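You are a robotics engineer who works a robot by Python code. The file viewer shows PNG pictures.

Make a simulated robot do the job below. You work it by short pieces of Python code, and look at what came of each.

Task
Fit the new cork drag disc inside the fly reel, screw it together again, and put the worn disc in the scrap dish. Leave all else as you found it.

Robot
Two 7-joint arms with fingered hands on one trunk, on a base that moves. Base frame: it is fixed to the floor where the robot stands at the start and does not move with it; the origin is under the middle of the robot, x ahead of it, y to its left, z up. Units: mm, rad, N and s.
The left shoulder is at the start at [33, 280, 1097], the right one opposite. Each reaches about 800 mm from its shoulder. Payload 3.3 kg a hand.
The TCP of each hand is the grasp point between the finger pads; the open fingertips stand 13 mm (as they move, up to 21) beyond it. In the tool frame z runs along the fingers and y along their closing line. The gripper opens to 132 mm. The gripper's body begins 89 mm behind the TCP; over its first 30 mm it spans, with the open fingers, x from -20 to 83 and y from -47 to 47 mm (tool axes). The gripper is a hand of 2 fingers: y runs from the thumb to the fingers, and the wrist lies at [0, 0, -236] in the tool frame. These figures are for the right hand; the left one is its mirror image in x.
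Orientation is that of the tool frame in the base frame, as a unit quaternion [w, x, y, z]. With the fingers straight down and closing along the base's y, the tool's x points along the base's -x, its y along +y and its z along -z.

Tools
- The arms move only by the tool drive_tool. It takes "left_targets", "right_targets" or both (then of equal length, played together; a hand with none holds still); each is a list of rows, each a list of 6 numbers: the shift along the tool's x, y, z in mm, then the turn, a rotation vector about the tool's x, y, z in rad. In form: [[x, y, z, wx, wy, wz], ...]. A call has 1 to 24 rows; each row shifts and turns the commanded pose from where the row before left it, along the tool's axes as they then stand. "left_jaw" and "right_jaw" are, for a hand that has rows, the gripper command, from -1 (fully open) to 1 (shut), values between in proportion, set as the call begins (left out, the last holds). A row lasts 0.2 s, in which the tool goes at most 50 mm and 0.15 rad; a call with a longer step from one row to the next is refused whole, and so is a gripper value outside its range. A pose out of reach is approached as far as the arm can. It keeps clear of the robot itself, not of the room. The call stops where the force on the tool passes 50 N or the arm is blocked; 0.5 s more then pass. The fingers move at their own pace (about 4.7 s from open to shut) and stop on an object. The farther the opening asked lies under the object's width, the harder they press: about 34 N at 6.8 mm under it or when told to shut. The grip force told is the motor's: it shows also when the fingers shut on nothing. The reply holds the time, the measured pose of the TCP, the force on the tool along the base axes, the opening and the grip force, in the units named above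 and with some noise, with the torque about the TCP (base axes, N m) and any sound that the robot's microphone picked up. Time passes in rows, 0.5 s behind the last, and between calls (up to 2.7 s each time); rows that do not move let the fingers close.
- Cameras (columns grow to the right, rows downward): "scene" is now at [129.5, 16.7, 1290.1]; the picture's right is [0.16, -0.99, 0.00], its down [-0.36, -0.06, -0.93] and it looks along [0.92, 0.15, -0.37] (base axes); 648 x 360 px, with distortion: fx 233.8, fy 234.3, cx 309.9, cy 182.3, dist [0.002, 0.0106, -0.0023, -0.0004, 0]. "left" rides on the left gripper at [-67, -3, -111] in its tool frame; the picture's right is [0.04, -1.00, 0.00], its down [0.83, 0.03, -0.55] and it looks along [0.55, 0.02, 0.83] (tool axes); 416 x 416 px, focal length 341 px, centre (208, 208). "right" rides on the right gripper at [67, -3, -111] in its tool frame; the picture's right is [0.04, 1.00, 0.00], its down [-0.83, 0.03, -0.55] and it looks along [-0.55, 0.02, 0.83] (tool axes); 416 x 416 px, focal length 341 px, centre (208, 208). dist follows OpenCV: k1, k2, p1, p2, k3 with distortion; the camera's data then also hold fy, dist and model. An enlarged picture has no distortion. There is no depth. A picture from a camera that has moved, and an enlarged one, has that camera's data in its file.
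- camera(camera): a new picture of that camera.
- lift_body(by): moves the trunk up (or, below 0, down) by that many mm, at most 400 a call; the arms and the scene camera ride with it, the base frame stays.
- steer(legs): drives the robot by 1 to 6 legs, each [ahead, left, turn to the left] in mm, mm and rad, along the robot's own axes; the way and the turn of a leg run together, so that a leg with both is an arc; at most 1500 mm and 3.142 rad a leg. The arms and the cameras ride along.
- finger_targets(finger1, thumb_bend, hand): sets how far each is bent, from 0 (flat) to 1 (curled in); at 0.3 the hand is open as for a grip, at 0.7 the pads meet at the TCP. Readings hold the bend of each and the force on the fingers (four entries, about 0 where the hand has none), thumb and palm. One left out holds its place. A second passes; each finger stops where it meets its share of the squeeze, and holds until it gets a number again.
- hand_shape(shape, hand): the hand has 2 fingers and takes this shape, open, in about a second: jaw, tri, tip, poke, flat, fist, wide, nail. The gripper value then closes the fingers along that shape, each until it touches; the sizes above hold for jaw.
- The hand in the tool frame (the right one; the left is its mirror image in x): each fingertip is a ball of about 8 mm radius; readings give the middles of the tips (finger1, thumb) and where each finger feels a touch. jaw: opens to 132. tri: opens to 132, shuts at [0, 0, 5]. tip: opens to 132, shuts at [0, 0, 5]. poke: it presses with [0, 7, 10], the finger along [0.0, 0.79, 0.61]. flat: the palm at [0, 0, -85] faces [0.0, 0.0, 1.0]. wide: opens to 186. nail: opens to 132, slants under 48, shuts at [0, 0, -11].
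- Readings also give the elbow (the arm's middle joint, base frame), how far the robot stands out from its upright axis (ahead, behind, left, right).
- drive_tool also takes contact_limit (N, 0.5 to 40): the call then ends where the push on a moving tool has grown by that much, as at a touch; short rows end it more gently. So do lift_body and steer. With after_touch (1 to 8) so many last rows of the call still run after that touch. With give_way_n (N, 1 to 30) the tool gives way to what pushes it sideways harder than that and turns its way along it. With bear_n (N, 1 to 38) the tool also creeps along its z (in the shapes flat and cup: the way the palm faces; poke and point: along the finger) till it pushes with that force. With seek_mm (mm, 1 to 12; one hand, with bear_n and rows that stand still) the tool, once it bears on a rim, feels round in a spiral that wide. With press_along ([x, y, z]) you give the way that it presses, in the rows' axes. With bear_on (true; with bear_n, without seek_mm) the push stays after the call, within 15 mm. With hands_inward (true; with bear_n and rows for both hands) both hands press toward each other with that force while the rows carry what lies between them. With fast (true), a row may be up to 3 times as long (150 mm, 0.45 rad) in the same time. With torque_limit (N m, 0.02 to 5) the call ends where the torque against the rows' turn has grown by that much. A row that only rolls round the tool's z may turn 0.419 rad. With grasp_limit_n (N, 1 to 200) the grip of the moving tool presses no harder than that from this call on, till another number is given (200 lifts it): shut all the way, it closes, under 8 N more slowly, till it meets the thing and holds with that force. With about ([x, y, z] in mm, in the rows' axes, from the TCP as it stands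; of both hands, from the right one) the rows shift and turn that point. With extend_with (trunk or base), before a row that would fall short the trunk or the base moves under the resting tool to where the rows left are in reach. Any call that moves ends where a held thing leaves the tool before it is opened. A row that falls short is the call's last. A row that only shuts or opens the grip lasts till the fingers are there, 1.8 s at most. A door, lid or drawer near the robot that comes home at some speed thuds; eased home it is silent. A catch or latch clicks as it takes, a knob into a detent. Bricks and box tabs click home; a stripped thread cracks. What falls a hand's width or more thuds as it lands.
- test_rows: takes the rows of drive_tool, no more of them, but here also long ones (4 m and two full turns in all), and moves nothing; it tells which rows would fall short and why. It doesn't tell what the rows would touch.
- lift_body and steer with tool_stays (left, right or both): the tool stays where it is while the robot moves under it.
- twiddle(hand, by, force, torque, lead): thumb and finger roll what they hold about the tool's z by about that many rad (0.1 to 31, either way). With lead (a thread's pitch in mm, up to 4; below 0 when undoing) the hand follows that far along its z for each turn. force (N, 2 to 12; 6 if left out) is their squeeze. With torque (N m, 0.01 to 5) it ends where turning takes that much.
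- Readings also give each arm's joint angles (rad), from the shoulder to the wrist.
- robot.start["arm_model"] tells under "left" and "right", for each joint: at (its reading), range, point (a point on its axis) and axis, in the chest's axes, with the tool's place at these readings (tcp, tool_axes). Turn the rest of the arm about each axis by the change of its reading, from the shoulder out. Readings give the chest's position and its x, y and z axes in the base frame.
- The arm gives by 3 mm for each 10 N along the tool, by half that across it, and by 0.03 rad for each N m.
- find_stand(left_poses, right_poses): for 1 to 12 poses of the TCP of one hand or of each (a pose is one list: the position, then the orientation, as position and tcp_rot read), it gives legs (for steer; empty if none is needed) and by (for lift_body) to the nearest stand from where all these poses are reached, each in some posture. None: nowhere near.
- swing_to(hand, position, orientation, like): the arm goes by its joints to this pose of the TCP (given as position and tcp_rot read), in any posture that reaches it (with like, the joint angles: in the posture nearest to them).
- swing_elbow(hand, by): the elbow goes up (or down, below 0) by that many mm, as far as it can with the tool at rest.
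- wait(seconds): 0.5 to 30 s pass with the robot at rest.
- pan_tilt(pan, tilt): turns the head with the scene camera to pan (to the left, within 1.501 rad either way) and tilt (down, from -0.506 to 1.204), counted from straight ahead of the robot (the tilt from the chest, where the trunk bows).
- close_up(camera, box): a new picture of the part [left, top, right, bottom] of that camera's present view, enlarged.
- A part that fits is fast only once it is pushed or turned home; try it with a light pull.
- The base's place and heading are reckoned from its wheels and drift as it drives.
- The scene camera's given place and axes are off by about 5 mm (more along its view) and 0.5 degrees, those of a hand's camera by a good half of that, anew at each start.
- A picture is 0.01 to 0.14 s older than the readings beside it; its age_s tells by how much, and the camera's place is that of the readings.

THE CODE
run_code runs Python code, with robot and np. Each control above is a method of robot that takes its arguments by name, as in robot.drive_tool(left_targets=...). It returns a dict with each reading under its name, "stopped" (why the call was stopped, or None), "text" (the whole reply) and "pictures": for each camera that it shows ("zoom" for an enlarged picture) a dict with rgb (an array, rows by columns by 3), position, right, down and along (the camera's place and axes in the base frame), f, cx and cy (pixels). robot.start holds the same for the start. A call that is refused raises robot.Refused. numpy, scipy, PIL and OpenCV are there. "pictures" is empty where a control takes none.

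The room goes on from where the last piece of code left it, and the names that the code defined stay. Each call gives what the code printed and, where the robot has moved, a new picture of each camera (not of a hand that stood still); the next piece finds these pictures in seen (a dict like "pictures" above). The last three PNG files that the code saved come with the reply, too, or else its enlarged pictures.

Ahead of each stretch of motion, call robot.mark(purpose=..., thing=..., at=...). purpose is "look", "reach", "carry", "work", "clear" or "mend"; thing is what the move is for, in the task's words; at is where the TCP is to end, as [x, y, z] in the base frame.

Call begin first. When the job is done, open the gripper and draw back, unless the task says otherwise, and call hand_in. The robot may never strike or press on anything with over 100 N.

Request:
begin()

```text
The code runs in /workdir/runs/start0.
t: 0.0
left_position: [436.2, 363.7, 1033.1]
left_tcp_rot: [-0.002, 0.0, 1.0, 0.0]
left_ft_force: [-0.2, 0.0, 0.0]
left_moment: [-0.03, 0.01, 0.0]
left_grip_width: 131.6
left_grasp_force: 0.1
left_shape: jaw
left_bend: [0.3, 0.3]
left_finger forces: [0.0, 0.0, 0.0, 0.0, 0.1, 0.0]
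left_fingertips: [[-0.1, 74.1, 4.4], [0.0, -74.9, 4.9]]
left_joint angles: [2.569, 0.396, -2.517, 1.267, -1.463, 0.923, -2.642]
left_elbow: [213.5, 376.4, 1306.1]
right_position: [394.1, -112.3, 1044.9]
right_tcp_rot: [-0.001, -0.001, 1.0, -0.001]
right_ft_force: [0.1, -0.9, 0.3]
right_moment: [0.05, -0.02, 0.0]
right_grip_width: 131.8
right_grasp_force: 0.0
right_shape: jaw
right_bend: [0.3, 0.3]
right_finger forces: [0.0, 0.1, 0.1, 0.0, 0.0, 0.0]
right_fingertips: [[-0.4, 73.8, 4.5], [-0.3, -74.3, 5.1]]
right_joint angles: [2.513, 0.014, -1.998, 1.33, -1.463, 0.941, 1.168]
right_elbow: [227.9, -260.9, 1317.8]
trunk travel left (down, up): [-379.0, 382.0]
robot x, y, heading: [-1.2, -2.9, -0.007]
stands out: [527.0, 280.0, 453.0, 341.0]
chest position: [17.7, 1.1, 1098.2]
chest axes: [[0.9979, -0.0001, -0.0654], [0.0, 1.0, -0.001], [0.0654, 0.001, 0.9979]]
head pan, tilt: [0.161, 0.374]
at 0 s; pictures: scene, right, left
```

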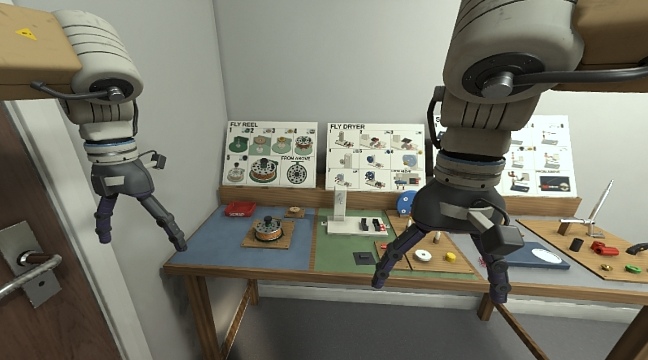

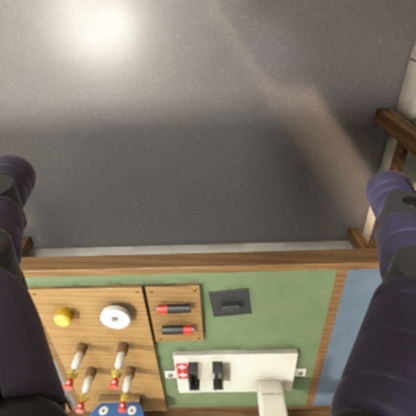

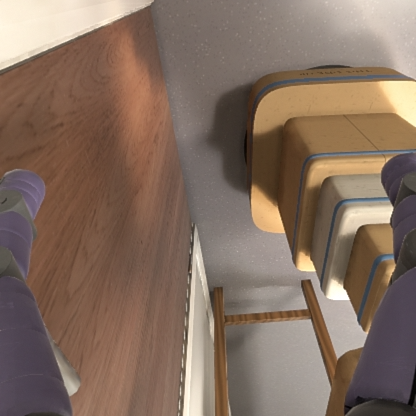

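```python
from PIL import Image
def sv(p,name):
    Image.fromarray(np.asarray(p['rgb']).astype(np.uint8)).save(name)
print(robot.start.keys())
print({k:(v if k!='rgb' else v.shape) for k,v in robot.start['pictures']['scene'].items()})
print(robot.start['arm_model'])
r=robot.close_up(camera='scene',box=[218,115,326,192]); sv(r['pictures']['zoom'],'a.png')
print({k:(v if k!='rgb' else v.shape) for k,v in r['pictures']['zoom'].items()})
r=robot.close_up(camera='scene',box=[210,190,330,270]); sv(r['pictures']['zoom'],'b.png')
```

```text
dict_keys(['stopped', 'text', 't', 'left_position', 'left_tcp_rot', 'left_ft_force', 'left_moment', 'left_grip_width', 'left_grasp_force', 'left_shape', 'left_bend', 'left_finger forces', 'left_fingertips', 'left_joint angles', 'left_elbow', 'right_position', 'right_tcp_rot', 'right_ft_force', 'right_moment', 'right_grip_width', 'right_grasp_force', 'right_shape', 'right_bend', 'right_finger forces', 'right_fingertips', 'right_joint angles', 'right_elbow', 'trunk travel left (down, up)', 'robot x, y, heading', 'stands out', 'chest position', 'chest axes', 'head pan, tilt', 'pictures', 'arm_model'])
{'position': array([ 129.5,   16.7, 1290.1]), 'right': array([ 1.595e-01, -9.872e-01,  4.000e-04]), 'down': array([-0.364 , -0.0592, -0.9295]), 'along': array([ 0.9177,  0.1481, -0.3687]), 'f': 233.8, 'cx': 309.9, 'cy': 182.3, 'fy': 234.3, 'dist': array([ 0.002 ,  0.0106, -0.0023, -0.0004,  0.    ]), 'model': 'radial', 'age_s': 0.021, 'rgb': (360, 648, 3)}
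{'left': {'at': [2.56912, 0.39619, -2.51607, 1.26763, -1.46311, 0.9231, -2.64278], 'range': [[-1.15192, 2.96706], [-0.40143, 2.56563], [-2.56563, 2.56563], [0.03491, 2.51327], [-1.46608, 1.46608], [-2.00713, 2.00713], [-3.00197, 3.00197]], 'point': [[15.5, 213.0, 1.0], [15.5, 279.1, 1.0], [58.9, 312.7, 69.0], [182.9, 375.9, 220.6], [371.0, 311.6, 243.1], [400.8, 361.3, 202.4], [404.6, 361.3, 147.5]], 'axis': [[0.0001, -1.0, -0.001], [-0.8428, -0.0006, 0.5383], [-0.4966, -0.3852, -0.7779], [0.3251, 0.7484, -0.5781], [-0.2337, -0.5288, -0.816], [-0.8761, 0.4784, -0.0591], [-0.068, -0.0013, 0.9977]], 'slides': [False, False, False, False, False, False, False], 'tcp': [416.9, 361.6, -33.4], 'tool_axes': [[-0.9977, 0.0, -0.068], [-0.0001, 1.0, 0.0013], [0.068, 0.0013, -0.9977]]}, 'right': {'at': [2.51293, 0.01431, -1.99858, 1.33046, -1.46241, 0.94003, 1.16797], 'range': [[-1.15192, 2.96706], [-0.40143, 2.56563], [-2.56563, 2.56563], [0.03491, 2.51327], [-1.46608, 1.46608], [-2.00713, 2.00713], [-3.00197, 3.00197]], 'point': [[15.6, -215.3, 0.5], [15.6, -281.4, 0.5], [66.7, -282.7, 71.3], [195.6, -260.0, 230.1], [303.1, -92.3, 247.7], [358.4, -114.7, 209.7], [362.2, -114.7, 154.8]], 'axis': [[0.0001, -1.0, -0.001], [0.8111, 0.0007, -0.5849], [0.5848, -0.0152, 0.811], [-0.7346, 0.4142, 0.5374], [0.4861, -0.2314, 0.8427], [0.3912, 0.9199, 0.027], [0.0684, 0.0002, -0.9977]], 'slides': [False, False, False, False, False, False, False], 'tcp': [374.6, -114.6, -26.1], 'tool_axes': [[-0.9977, 0.0002, -0.0684], [0.0002, 1.0, 0.0002], [0.0684, 0.0002, -0.9977]]}}
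{'position': array([ 129.5,   16.7, 1290.1]), 'right': array([ 1.595e-01, -9.872e-01,  4.000e-04]), 'down': array([-0.364 , -0.0592, -0.9295]), 'along': array([ 0.9177,  0.1481, -0.3687]), 'f': 1094.7, 'cx': 501.1, 'cy': 313.6, 'age_s': 0.021, 'rgb': (359, 648, 3)}
at 0 s; pictures: a.png, b.png
```

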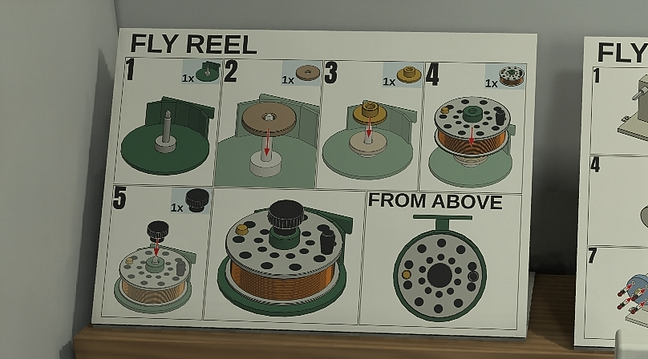

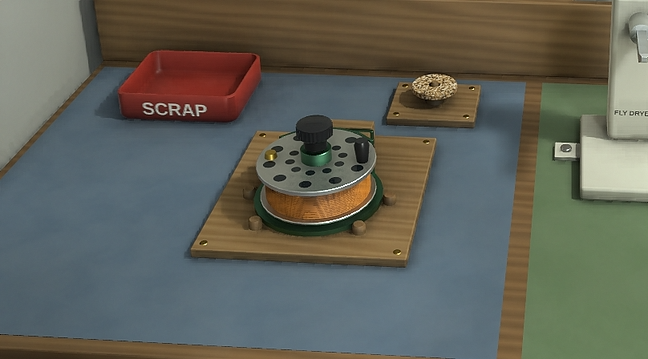

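```python
def cu(cam,box,name=None,scale=1):
    r=robot.close_up(camera=cam,box=box); p=r['pictures']['zoom']
    if name:
        im=Image.fromarray(np.asarray(p['rgb']).astype(np.uint8))
        if scale!=1: im=im.resize((int(im.width*scale),int(im.height*scale)),Image.LANCZOS)
        im.save(name)
    return p
p1=cu('scene',[226,124,276,156],'a.png',1.5)
p2=cu('scene',[268,124,320,156],'b.png',1.5)
p3=cu('scene',[240,208,300,250],'c.png',1.5)
```

```text
at 0 s; pictures: a.png, b.png, c.png
```

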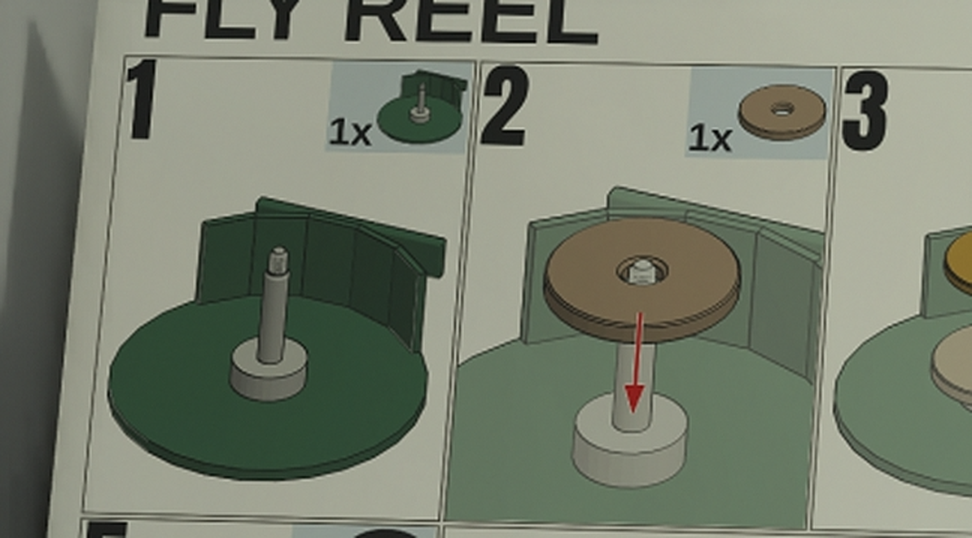

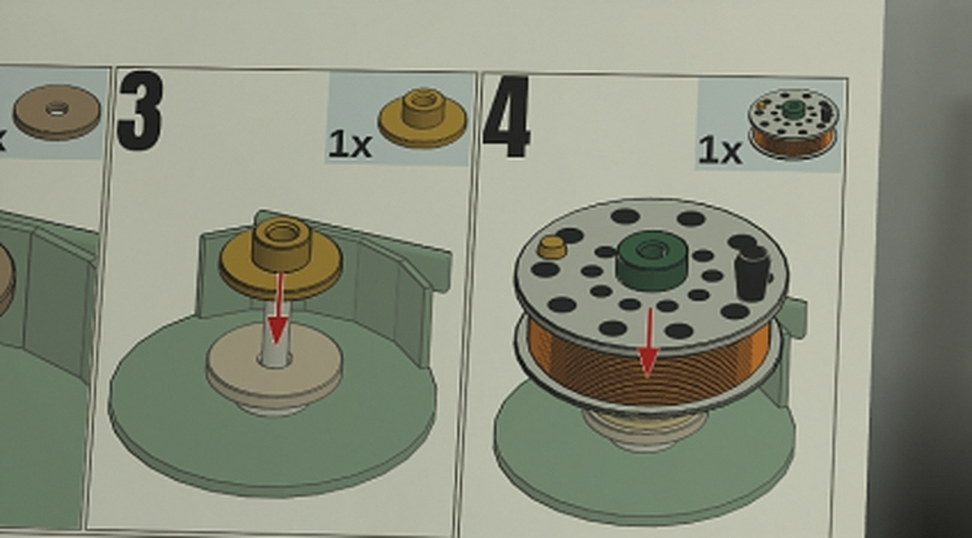

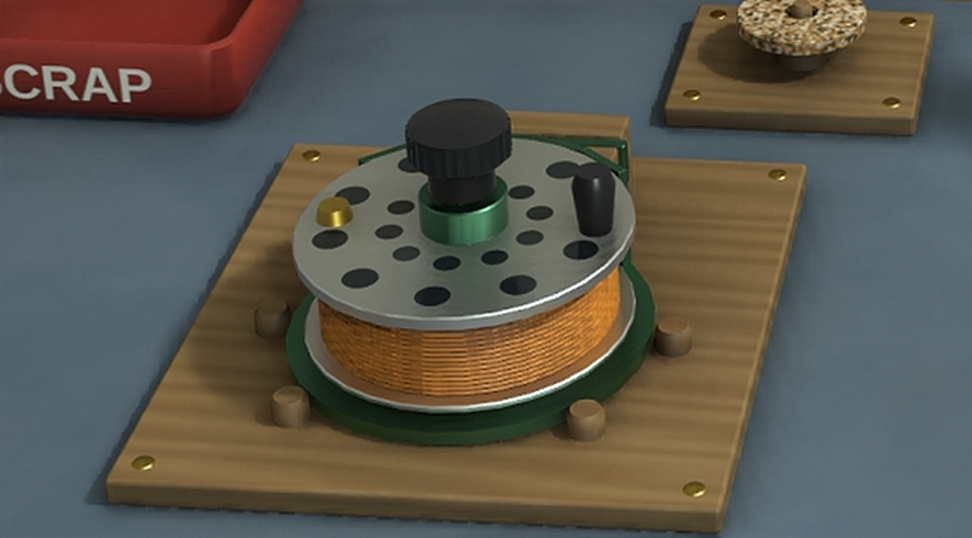

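```python
pA=cu('scene',[300,215,420,290],'a.png',1.5)
pB=cu('right',[140,240,360,416],'b.png',2)
pC=cu('scene',[150,170,340,300],'c.png',1.5)
for p in (pA,pB,pC): print({k:(v if k!='rgb' else v.shape) for k,v in p.items()})
```

```text
{'position': array([ 129.5,   16.7, 1290.1]), 'right': array([ 1.595e-01, -9.872e-01,  4.000e-04]), 'down': array([-0.364 , -0.0592, -0.9295]), 'along': array([ 0.9177,  0.1481, -0.3687]), 'f': 1119.6, 'cx': 83.9, 'cy': -156.6, 'age_s': 0.021, 'rgb': (359, 648, 3)}
{'position': array([ 326.4, -115. , 1154.1]), 'right': array([-0.0415,  0.9992, -0.    ]), 'down': array([0.8342, 0.0347, 0.5504]), 'along': array([ 0.5499,  0.0228, -0.8349]), 'f': 644.0, 'cx': 128.6, 'cy': 22.7, 'age_s': 0.032, 'rgb': (416, 416, 3)}
{'position': array([ 129.5,   16.7, 1290.1]), 'right': array([ 1.595e-01, -9.872e-01,  4.000e-04]), 'down': array([-0.364 , -0.0592, -0.9295]), 'along': array([ 0.9177,  0.1481, -0.3687]), 'f': 646.4, 'cx': 502.4, 'cy': 33.7, 'age_s': 0.021, 'rgb': (359, 648, 3)}
at 0 s; pictures: a.png, b.png, c.png
```

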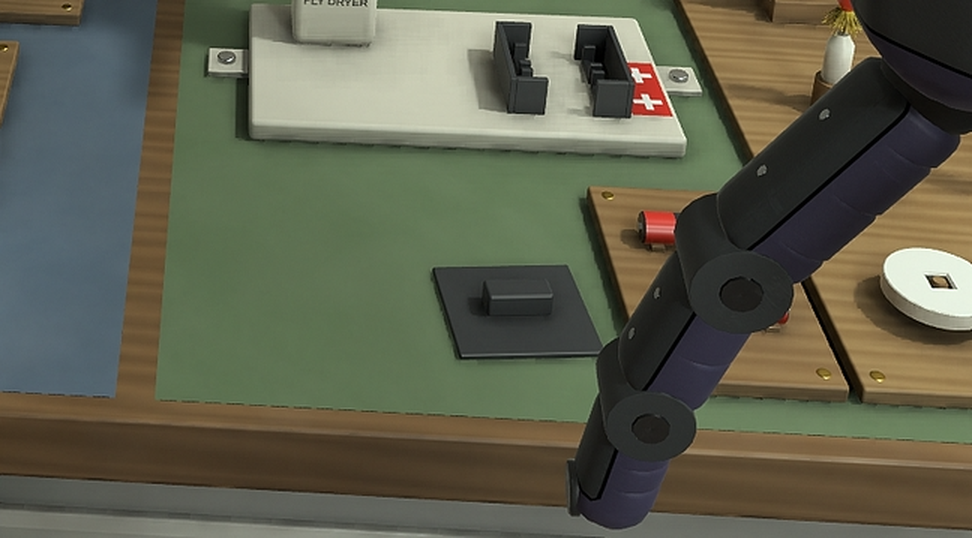

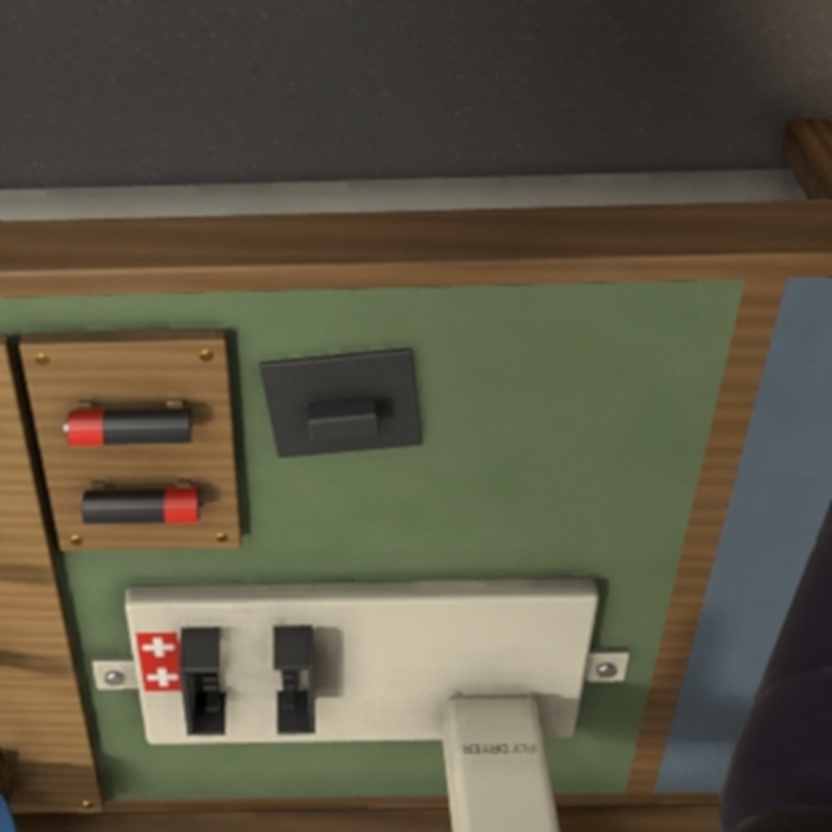

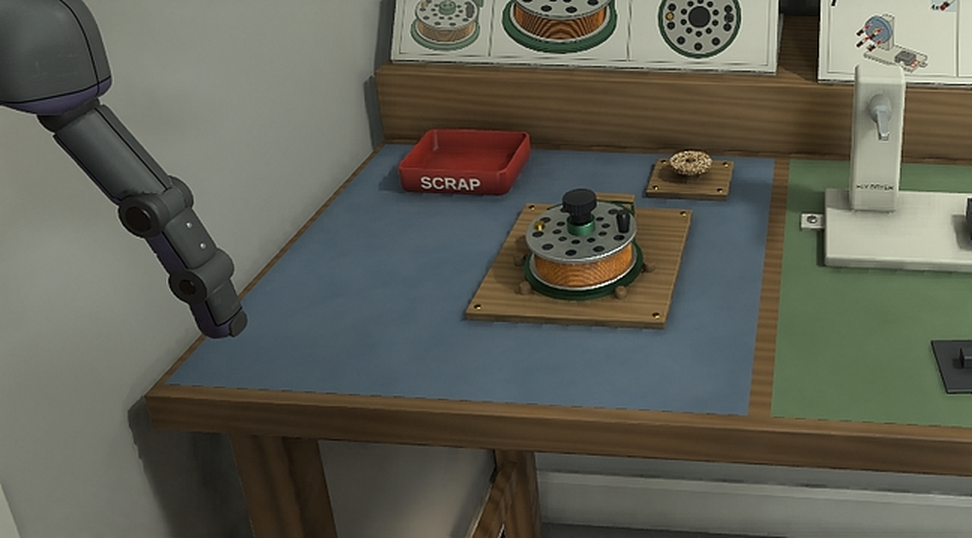

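```python
np.set_printoptions(precision=3,suppress=True,linewidth=160)
import cv2
from scipy.spatial.transform import Rotation as Rot
def ray(p,u,v,s=1):
    u=(u+0.5)/s-0.5; v=(v+0.5)/s-0.5
    if 'dist' in p and p.get('dist') is not None:
        K=np.array([[p['f'],0,p['cx']],[0,p['fy'],p['cy']],[0,0,1]])
        x,y=cv2.undistortPoints(np.array([[[u,v]]],float),K,np.array(p['dist']))[0,0]
    else:
        x=(u-p['cx'])/p['f']; y=(v-p['cy'])/p['f']
    d=x*np.array(p['right'])+y*np.array(p['down'])+np.array(p['along'])
    return np.array(p['position'],float), d/np.linalg.norm(d)
def tri(*rays):
    A=np.zeros((3,3)); b=np.zeros(3)
    for o,d in rays:
        M=np.eye(3)-np.outer(d,d); A+=M; b+=M@o
    x=np.linalg.solve(A,b)
    return x,[float(np.linalg.norm(np.cross(x-o,d))) for o,d in rays]
def onz(p,u,v,z,s=1):
    o,d=ray(p,u,v,s); return o+d*(z-o[2])/d[2]
def proj(p,X,s=1):
    X=np.atleast_2d(X)-np.array(p['position'])
    z=X@np.array(p['along'])
    u=p['cx']+p['f']*(X@np.array(p['right']))/z; v=p['cy']+p.get('fy',p['f'])*(X@np.array(p['down']))/z
    return np.c_[(u+0.5)*s-0.5,(v+0.5)*s-0.5]
for a,b in [((157,400),(743,281)),((115,397),(787,279)),((227,58),(607,668)),((679,75),(113,677)),((432,268),(422,443)),((459,357),(411,349)),((608,196),(222,538)),((824,374),(42,358))]:
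    print(tri(ray(pA,*a,1.5),ray(pB,*b,2)))
```

```text
(array([676.355,  91.386, 783.66 ]), [2.7833621074284434, 2.7833621074284123])
(array([675.559, 108.99 , 783.013]), [3.0711012725653037, 3.07110127256549])
(array([956.942,  92.176, 777.406]), [3.7608837795997294, 3.760883779599687])
(array([1010.02 , -166.576,  758.307]), [4.596363499820953, 4.596363499820746])
(array([784.619, -22.81 , 779.199]), [4.1100882588558605, 4.110088258855977])
(array([723.814, -34.102, 781.227]), [3.9818663963187895, 3.981866396318849])
(array([ 855.905, -109.572,  778.652]), [3.9214612634660906, 3.921461263466101])
(array([ 723.157, -183.761,  793.148]), [4.629978413570971, 4.629978413570737])
at 0 s; pictures: none, as the robot has not moved
```

```python
for z in (785,800):
  print('z',z)
  for n,(u,v),dz in [('board FL',(466,320),0),('board FR',(664,328),0),('board BR',(692,211),8),('board BL',(526,203),8),('mat FL',(166,384),0),('mat FR',(748,414),0),('mat BL',(388,145),0),('mat BR',(774,158),0),('table FL',(146,396),0),('dish FL',(402,192),0),('dish FR',(510,195),0),('newdisc',(690,160),25),('frame c',(583,262),12)]:
    print(n,onz(pC,u,v,z+dz,1.5))
pl=robot.start['pictures']['left']
print('wall floor',onz(pl,152,8,0),onz(pl,190,225,0))
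print('base',onz(pl,250,225,100),onz(pl,250,225,300),onz(pl,255,80,300))
print('leg',onz(pl,219,288,0),onz(pl,306,281,0))
q=[0,1,0,0]
print(robot.find_stand(left_poses=[[880,290,830]+q,[880,290,950]+q,[1050,230,820]+q,[1060,470,830]+q,[780,450,800]+q])['text'])
q=[0,0,1,0]
print(robot.find_stand(left_poses=[[880,290,830]+q,[880,290,950]+q,[1050,230,820]+q,[1060,470,830]+q,[780,450,800]+q])['text'])
print(robot.find_stand(right_poses=[[880,290,830]+q,[880,290,950]+q,[1050,230,820]+q,[1060,470,830]+q,[780,450,800]+q])['text'])
```

```text
z 785
board FL [749.337 358.924 785.   ]
board FR [765.464 193.955 785.   ]
board BR [936.   208.28 793.  ]
board BL [924.437 374.814 793.   ]
mat FL [640.139 549.62  785.   ]
mat FR [679.345 109.62  785.   ]
mat BL [1033.922  583.056  785.   ]
mat BR [1073.12   146.376  785.   ]
table FL [626.114 555.022 785.   ]
dish FL [937.743 515.299 785.   ]
dish FR [949.806 402.792 785.   ]
newdisc [1007.942  226.059  810.   ]
frame c [828.971 283.569 797.   ]
z 800
board FL [730.93  348.761 800.   ]
board FR [746.578 188.691 800.   ]
board BR [911.664 202.499 808.   ]
board BL [900.449 364.008 808.   ]
mat FL [624.974 533.794 800.   ]
mat FR [663.016 106.861 800.   ]
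mat BL [1007.063  566.237  800.   ]
mat BR [1045.097  142.525  800.   ]
table FL [611.366 539.035 800.   ]
dish FL [913.741 500.492 800.   ]
dish FR [925.446 391.326 800.   ]
newdisc [980.496 219.518 825.   ]
frame c [807.693 275.451 812.   ]
wall floor [444.114 525.696   0.   ] [-341.687  471.339    0.   ]
base [-277.758  233.182  100.   ] [-128.598  257.645  300.   ] [301.251 256.952 300.   ]
leg [-721.4   359.41    0.  ] [-691.934  -51.171    0.   ]
legs: [[525.0, 0.0, 0.0], [0.0, 0.0, -0.262]]
by: 0.0
legs: [[525.0, 0.0, 0.0], [0.0, 0.0, -0.262]]
by: 0.0
legs: [[375.0, 225.0, 0.0], [0.0, 0.0, 1.571]]
by: 0.0
at 0 s; pictures: scene
```

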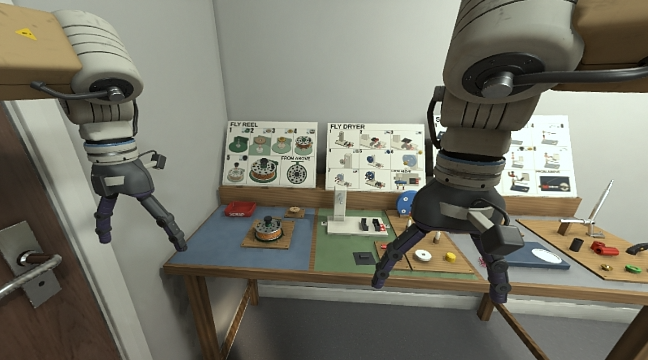

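```python
from scipy.optimize import least_squares
AM=robot.start['arm_model']
def fk(side,q,full=False):
    m=AM[side]; R=np.eye(3); t=np.zeros(3); pts=[]
    for i in range(7):
        a=np.array(m['axis'][i]); a/=np.linalg.norm(a); p=np.array(m['point'][i])
        pts.append(R@p+t)
        Ri=Rot.from_rotvec(a*(q[i]-m['at'][i])).as_matrix()
        t=t+R@(p-Ri@p); R=R@Ri
    P=R@np.array(m['tcp'])+t; Rt=R@np.array(m['tool_axes']).T
    return (P,Rt,pts) if full else (P,Rt)
C0=np.array(robot.start['chest position']); CA=np.array(robot.start['chest axes']).T
P,Rt=fk('left',robot.start['left_joint angles']); print(CA@P+C0, CA@Rt)
def Rdown(yaw): # yaw 0: tool x along -X
    return Rot.from_euler('z',yaw).as_matrix()@np.diag([-1.,1,-1])
def ik(side,Pw,Rw,base=(0,0,0),lift=0,q0=None,n=1):
    Rb=Rot.from_euler('z',base[2]).as_matrix()
    C=Rb@(C0+[0,0,lift])+[base[0],base[1],0]; A=Rb@CA
    Pc=A.T@(np.array(Pw)-C); Rc=A.T@Rw
    rg=np.array(AM[side]['range']); mid=rg.mean(1); hw=(rg[:,1]-rg[:,0])/2
    def f(q):
        P,R=fk(side,q)
        return np.r_[(P-Pc),300*Rot.from_matrix(R@Rc.T).as_rotvec(),0.5*((q-mid)/hw)**3]
    out=[]
    for k in range(n):
        qq=np.array(q0 if q0 is not None else AM[side]['at']) if k==0 else mid+hw*np.random.uniform(-.9,.9,7)
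        s=least_squares(f,np.clip(qq,rg[:,0]+1e-3,rg[:,1]-1e-3),bounds=(rg[:,0],rg[:,1]),max_nfev=100)
        e=np.linalg.norm(s.fun[:6]); el=A@fk(side,s.x,True)[2][3]+C
        out.append((round(e,1),s.x,el))
    return out
for base,lift in [((450,0,0),0),((480,30,0.09),0),((480,30,0.09),100),((480,30,0.09),-60)]:
    print(base,lift)
    for n,Pw in [('reel',[829,284,810]),('reelup',[829,284,930]),('new',[1008,226,810]),('dish',[985,455,815]),('park',[770,440,800]),('park2',[720,290,800])]:
        print(' ',n,ik('left',Pw,Rdown(np.pi),base,lift,q0=[2.5,.4,-2.4,1.2,-1.4,.9,0.5])[0])
cu('left',[216,40,416,416],'a.png',2)
```

```text
[ 431.627  362.938 1037.212] [[-1.    -0.002  0.003]
 [-0.002  1.     0.001]
 [-0.003  0.001 -1.   ]]
(450, 0, 0) 0
  reel (np.float64(0.0), array([ 2.06 ,  0.647, -2.147,  1.939, -1.165,  0.207,  1.236]), array([ 714.073,  436.781, 1186.234]))
  reelup (np.float64(0.0), array([ 2.436,  0.591, -2.214,  1.917, -1.219,  0.558,  1.211]), array([ 672.061,  423.639, 1269.334]))
  new (np.float64(4.8), array([ 1.79 , -0.081, -2.566,  0.514, -1.074,  0.929,  0.769]), array([ 772.34 ,  241.031, 1119.832]))
  dish (np.float64(10.2), array([ 1.787,  0.349, -2.566,  0.461, -1.164,  0.886,  0.242]), array([ 762.47 ,  365.274, 1117.529]))
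  park (np.float64(0.0), array([ 2.139,  1.203, -2.197,  1.999, -1.363,  0.098,  0.751]), array([ 601.586,  543.676, 1144.638]))
  park2 (np.float64(0.0), array([ 2.093,  0.802, -2.149,  2.453, -1.181,  0.025,  1.564]), array([ 686.736,  473.023, 1181.652]))
(480, 30, 0.09) 0
  reel (np.float64(0.0), array([ 2.046,  0.471, -2.108,  1.963, -1.121,  0.214,  1.35 ]), array([ 730.466,  444.799, 1193.582]))
  reelup (np.float64(0.0), array([ 2.402,  0.451, -2.12 ,  1.943, -1.16 ,  0.572,  1.329]), array([ 683.709,  435.302, 1277.05 ]))
  new (np.float64(3.5), array([ 1.802, -0.23 , -2.566,  0.533, -1.038,  0.946,  0.864]), array([ 774.089,  256.057, 1121.739]))
  dish (np.float64(0.0), array([ 1.821,  0.228, -2.566,  0.565, -1.123,  0.885,  0.363]), array([ 768.706,  388.327, 1128.496]))
  park (np.float64(0.0), array([ 2.107,  1.044, -2.187,  2.103, -1.284,  0.102,  0.912]), array([ 621.193,  565.117, 1159.588]))
  park2 (np.float64(0.0), array([ 2.072,  0.571, -2.107,  2.469, -1.109,  0.016,  1.712]), array([ 714.342,  469.991, 1194.827]))
(480, 30, 0.09) 100
  reel (np.float64(0.0), array([ 1.715,  0.462, -2.069,  1.813, -1.106, -0.035,  1.234]), array([ 749.072,  443.624, 1206.878]))
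  reelup (np.float64(0.0), array([ 2.109,  0.471, -2.109,  1.975, -1.126,  0.27 ,  1.359]), array([ 723.986,  444.331, 1309.18 ]))
  new (np.float64(10.6), array([ 1.563, -0.232, -2.566,  0.422, -0.917,  0.802,  0.899]), array([ 771.699,  255.317, 1155.029]))
  dish (np.float64(1.9), array([ 1.559,  0.193, -2.566,  0.389, -0.936,  0.852,  0.443]), array([ 769.365,  378.188, 1153.192]))
  park (np.float64(0.0), array([ 1.63 ,  1.039, -1.99 ,  1.939, -1.175, -0.149,  0.78 ]), array([ 635.743,  564.251, 1186.015]))
  park2 (np.float64(0.0), array([ 1.673,  0.561, -2.125,  2.271, -1.127, -0.306,  1.541]), array([ 734.516,  469.413, 1193.543]))
(480, 30, 0.09) -60
  reel (np.float64(0.0), array([ 2.23 ,  0.469, -2.11 ,  1.981, -1.137,  0.388,  1.362]), array([ 709.109,  442.336, 1178.306]))
  reelup (np.float64(0.0), array([ 2.564,  0.404, -2.158,  1.85 , -1.19 ,  0.763,  1.248]), array([ 656.607,  420.294, 1251.095]))
  new (np.float64(6.3), array([ 1.947, -0.221, -2.566,  0.603, -1.091,  1.025,  0.846]), array([ 768.182,  257.979, 1102.179]))
  dish (np.float64(5.7), array([ 1.932,  0.213, -2.566,  0.55 , -1.286,  0.931,  0.24 ]), array([ 764.665,  383.594, 1100.297]))
  park (np.float64(0.0), array([ 2.366,  1.011, -2.266,  2.131, -1.337,  0.284,  0.931]), array([ 606.936,  558.895, 1140.459]))
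  park2 (np.float64(0.0), array([ 2.284,  0.613, -2.032,  2.506, -1.116,  0.264,  1.74 ]), array([ 682.477,  477.004, 1181.261]))
at 0 s; pictures: a.png
```

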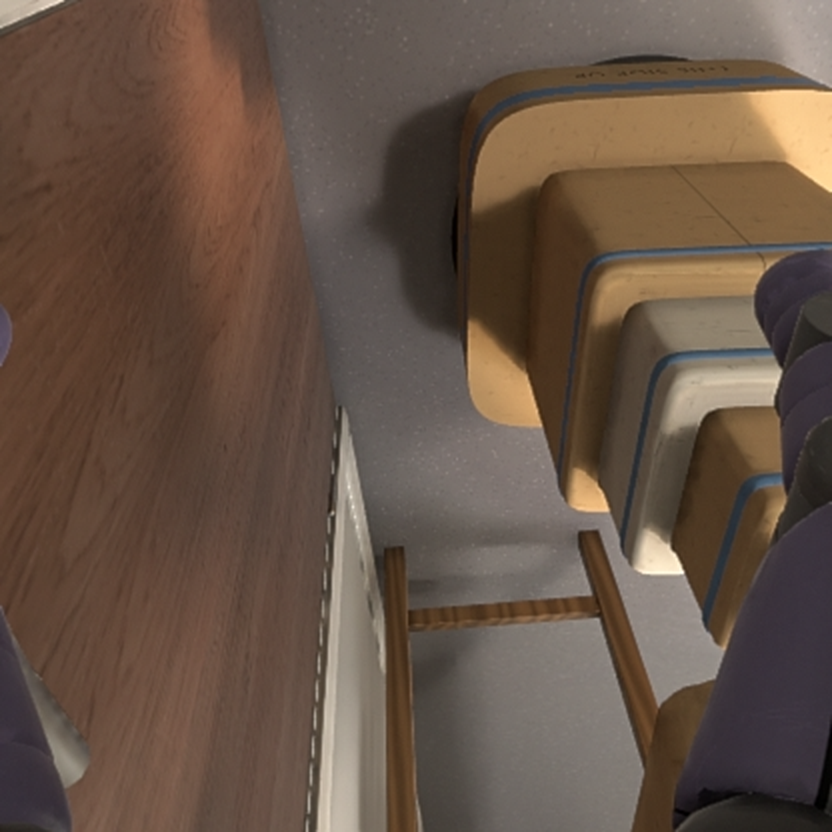

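```python
pL=cu('left',[216,40,416,416])
def ony(p,u,v,y,s=1):
    o,d=ray(p,u,v,s); return o+d*(y-o[1])/d[1]
print(ony(pL,675,167,-3,2),ony(pL,757,245,-3,2), ony(pL,660,88,-3,2))
print('door bottom',onz(pL,262,10,0,2),onz(pL,335,400,0,2))
ps=robot.start['pictures']['scene']
print('handle',tri(ray(ps,57,258),ray(pl,68,385)),tri(ray(ps,0,292),ray(pl,68,385)))
print('wall corner',onz(pC,377,65,870,1.5))
pD=cu('scene',[0,150,330,360],'a.png',2)
pE=cu('scene',[330,150,648,360],'b.png',2)
```

```text
[178.961  -3.    222.409] [180.76   -3.    461.383] [251.118  -3.    125.375]
door bottom [347.98  519.656   0.   ] [-318.895  464.972    0.   ]
handle (array([ 350.485,  430.569, 1058.107]), [2.0535892649315057, 2.0535892649315435]) (array([ 304.353,  454.185, 1036.325]), [2.475402206402802, 2.475402206402997])
wall corner [1063.547  599.862  870.   ]
at 0 s; pictures: a.png, b.png
```

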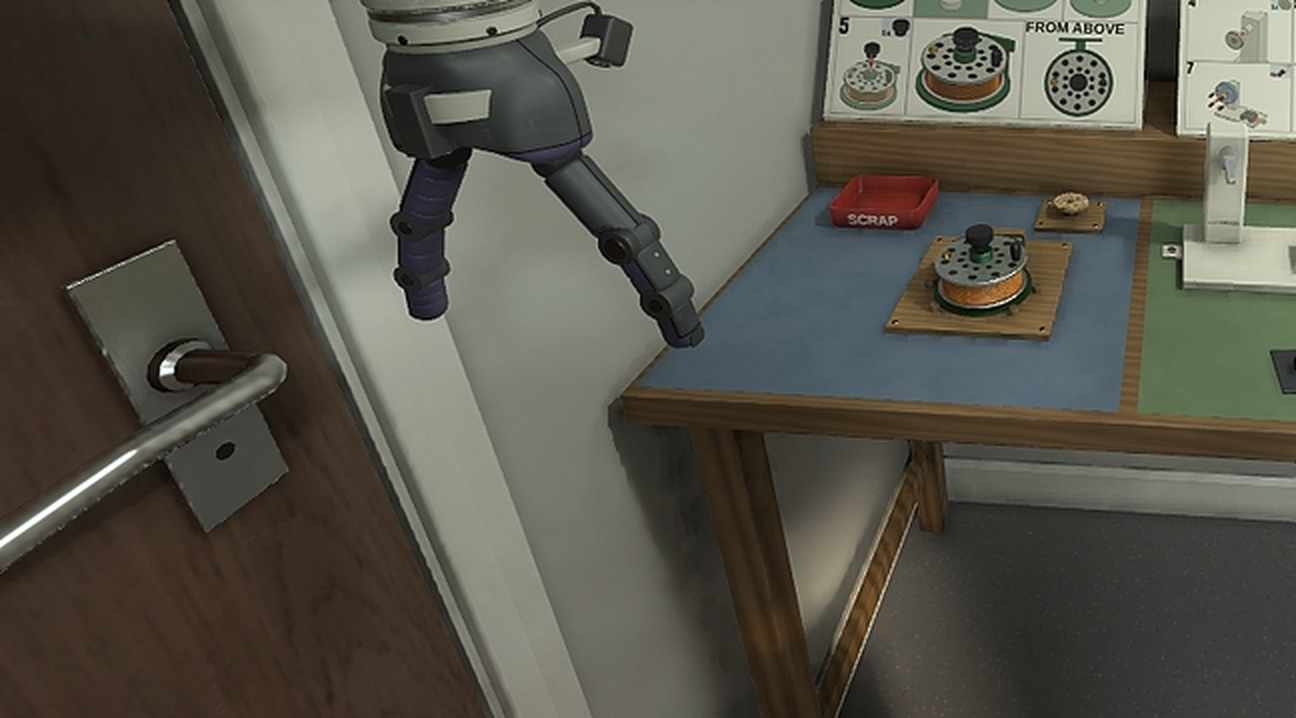

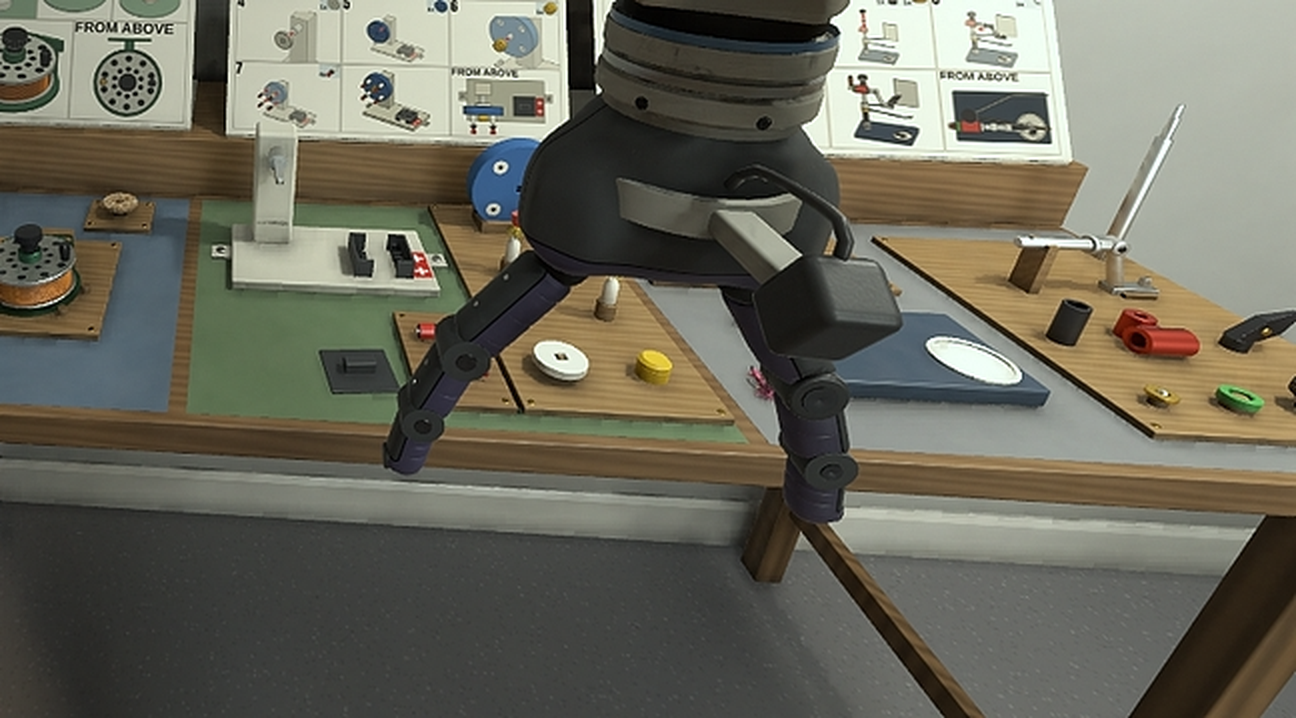

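```python
for nm,(a,b) in dict(s1=((592,262),(563,480)),s2=((660,362),(625,545)),s3=((742,488),(705,620))).items():
    for z in {'s1':[461],'s2':[520,560,600],'s3':[600,640,680,720]}[nm]:
        A=onz(pL,*a,z,2);B=onz(pL,*b,z,2); print(nm,z,A,B,(A[0]+B[0])/2)
for z in (740,780,820,860): print(onz(pL,668,698,z,2))
print(onz(pD,932,531,0,2),onz(pE,765,582,0,2))
print(robot.test_rows(left_targets=[[0,60*-1,0,0,0,3.14]])['text'])
print(robot.test_rows(left_targets=[[0,60*-1,0,0,0,-3.14]])['text'])
```

```text
s1 461 [169.088 156.248 461.   ] [-118.667  156.883  461.   ] 25.210063916935326
s2 520 [ 86.201  93.93  520.   ] [-170.216   91.721  520.   ] -42.007699811933605
s2 560 [112.786 111.023 560.   ] [-127.22   108.955  560.   ] -7.216807023969807
s2 600 [139.372 128.115 600.   ] [-84.224 126.189 600.   ] 27.574085763993963
s3 600 [-10.321  24.257 600.   ] [-207.061   20.319  600.   ] -108.6913062322763
s3 640 [ 27.251  48.972 640.   ] [-155.05    45.323  640.   ] -63.89928375651294
s3 680 [ 64.823  73.687 680.   ] [-103.038   70.327  680.   ] -19.107261280749583
s3 720 [102.395  98.402 720.   ] [-51.026  95.331 720.   ] 25.68476119501389
[-133.309  119.364  740.   ]
[-70.602 143.23  780.   ]
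[ -7.895 167.095 820.   ]
[ 54.813 190.96  860.   ]
[1167.036  548.839    0.   ] [1287.687 -851.916    0.   ]
left hand would fall short: row 1 (row 1: joint 3, 7 at its end (1 is at the shoulder); short by 50.0 mm and 2.688 rad; another posture of the arm reaches the last pose; with extend_with the robot looks for a place from which the rows are in reach)
left fingertips at the last pose, as now bent (base frame): [[434.0, 229.0, 1030.0], [434.0, 378.0, 1030.0]]
every row is in reach
left fingertips at the last pose, as now bent (base frame): [[434.0, 229.0, 1030.0], [434.0, 378.0, 1030.0]]
at 0 s; pictures: scene
```

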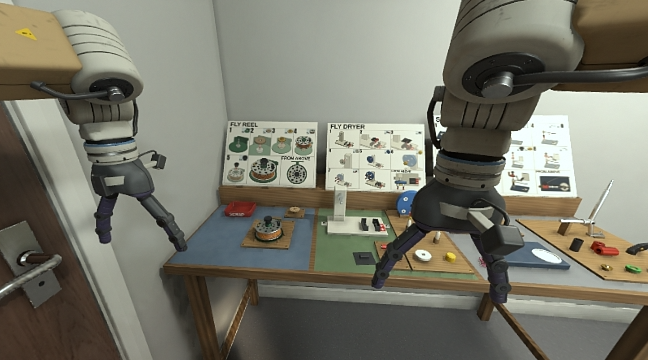

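```python
robot.mark(purpose='reach',thing='fly reel',at=[965,245,1033])
r=robot.steer(legs=[[482,-10,-0.143]]); print(r['text'])
r=robot.pan_tilt(pan=1.0,tilt=0.8); print(r['text'])
S=r
```

```text
t: 4.1
left_position: [952.3, 259.3, 1032.3]
left_tcp_rot: [-0.001, 0.068, 0.998, -0.001]
left_ft_force: [0.1, -0.3, -0.4]
left_moment: [-0.01, 0.0, 0.02]
left_grip_width: 131.6
left_grasp_force: 0.0
left_shape: jaw
left_bend: [0.3, 0.3]
left_finger forces: [0.1, 0.1, 0.0, 0.1, 0.0, 0.0]
left_fingertips: [[-0.1, 74.1, 4.4], [0.0, -74.9, 4.9]]
left_joint angles: [2.571, 0.396, -2.517, 1.267, -1.464, 0.925, -2.644]
left_elbow: [736.7, 302.0, 1304.5]
right_position: [845.2, -206.3, 1045.3]
right_tcp_rot: [-0.001, 0.068, 0.998, -0.002]
right_ft_force: [1.0, 0.8, 0.4]
right_moment: [-0.02, -0.01, 0.03]
right_grip_width: 131.8
right_grasp_force: 0.0
right_shape: jaw
right_bend: [0.3, 0.3]
right_finger forces: [0.0, 0.1, 0.0, 0.1, 0.1, 0.0]
right_fingertips: [[-0.4, 73.8, 4.5], [-0.3, -74.3, 5.1]]
right_joint angles: [2.515, 0.014, -1.998, 1.332, -1.464, 0.941, 1.168]
right_elbow: [661.1, -327.3, 1314.5]
trunk travel left (down, up): [-379.0, 382.0]
robot x, y, heading: [469.7, -44.3, -0.139]
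stands out: [526.0, 285.0, 453.0, 341.0]
chest position: [488.7, -42.6, 1096.8]
chest axes: [[0.9886, -0.1358, -0.0649], [0.136, 0.9907, -0.001], [0.0645, -0.0078, 0.9979]]
head pan, tilt: [0.161, 0.374]
t: 5.7
left_position: [953.1, 260.0, 1034.1]
left_tcp_rot: [-0.001, 0.068, 0.998, -0.001]
left_ft_force: [-0.3, 0.6, -0.2]
left_moment: [-0.02, -0.02, 0.0]
left_grip_width: 131.6
left_grasp_force: 0.1
left_shape: jaw
left_bend: [0.3, 0.3]
left_finger forces: [0.0, 0.0, 0.0, 0.0, 0.0, 0.0]
left_fingertips: [[-0.1, 74.1, 4.4], [0.0, -74.9, 4.9]]
left_joint angles: [2.567, 0.394, -2.519, 1.264, -1.464, 0.927, -2.646]
left_elbow: [737.1, 304.1, 1304.7]
right_position: [846.6, -206.3, 1042.6]
right_tcp_rot: [-0.001, 0.068, 0.998, -0.002]
right_ft_force: [-1.2, 0.5, 1.3]
right_moment: [-0.02, 0.0, 0.0]
right_grip_width: 131.8
right_grasp_force: 0.0
right_shape: jaw
right_bend: [0.3, 0.3]
right_finger forces: [0.1, 0.0, 0.1, 0.0, 0.0, 0.0]
right_fingertips: [[-0.4, 73.8, 4.5], [-0.3, -74.3, 5.1]]
right_joint angles: [2.513, 0.012, -2.0, 1.328, -1.464, 0.942, 1.166]
right_elbow: [662.5, -328.2, 1316.0]
trunk travel left (down, up): [-379.0, 382.0]
robot x, y, heading: [469.4, -44.3, -0.139]
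stands out: [527.0, 284.0, 452.0, 341.0]
chest position: [488.9, -42.6, 1096.8]
chest axes: [[0.9886, -0.1357, -0.0654], [0.1359, 0.9907, -0.0011], [0.065, -0.0078, 0.9979]]
head pan, tilt: [0.998, 0.799]
at 6 s; pictures: scene, right, left
```

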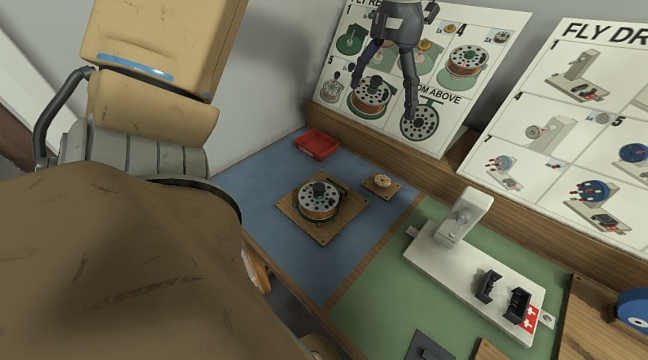

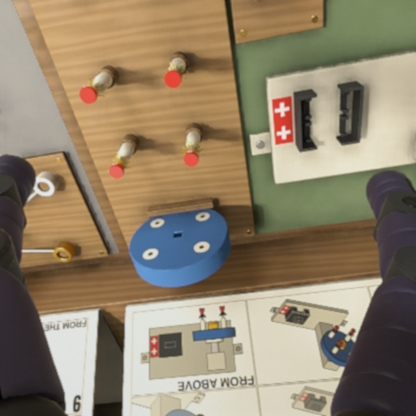

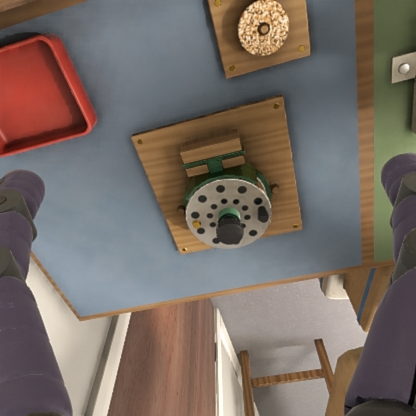

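```python
s1=cu('scene',[266,172,374,250],'a.png',2)
l1=cu('left',[165,125,295,255],'b.png',2)
l1b=cu('left',[205,0,325,100],'c.png',2)
L0=seen['left']; S0=seen['scene']
for p in (s1,l1,l1b): print({k:(v if k!='rgb' else v.shape) for k,v in p.items()})
```

```text
{'position': array([ 560. ,   18.6, 1251.5]), 'right': array([ 0.76 , -0.65 , -0.003]), 'down': array([-0.469, -0.545, -0.695]), 'along': array([ 0.45 ,  0.529, -0.719]), 'f': 1076.5, 'cx': 277.2, 'cy': 47.3, 'age_s': 0.028, 'rgb': (359, 648, 3)}
{'position': array([1018.8,  247.8, 1145. ]), 'right': array([-0.177, -0.984,  0.001]), 'down': array([-0.818,  0.148,  0.555]), 'along': array([-0.547,  0.098, -0.832]), 'f': 1089.8, 'cx': 137.6, 'cy': 265.6, 'age_s': 0.055, 'rgb': (416, 416, 3)}
{'position': array([1018.8,  247.8, 1145. ]), 'right': array([-0.177, -0.984,  0.001]), 'down': array([-0.818,  0.148,  0.555]), 'along': array([-0.547,  0.098, -0.832]), 'f': 1180.6, 'cx': 10.4, 'cy': 721.1, 'age_s': 0.055, 'rgb': (416, 416, 3)}
at 6 s; pictures: a.png, b.png, c.png
```

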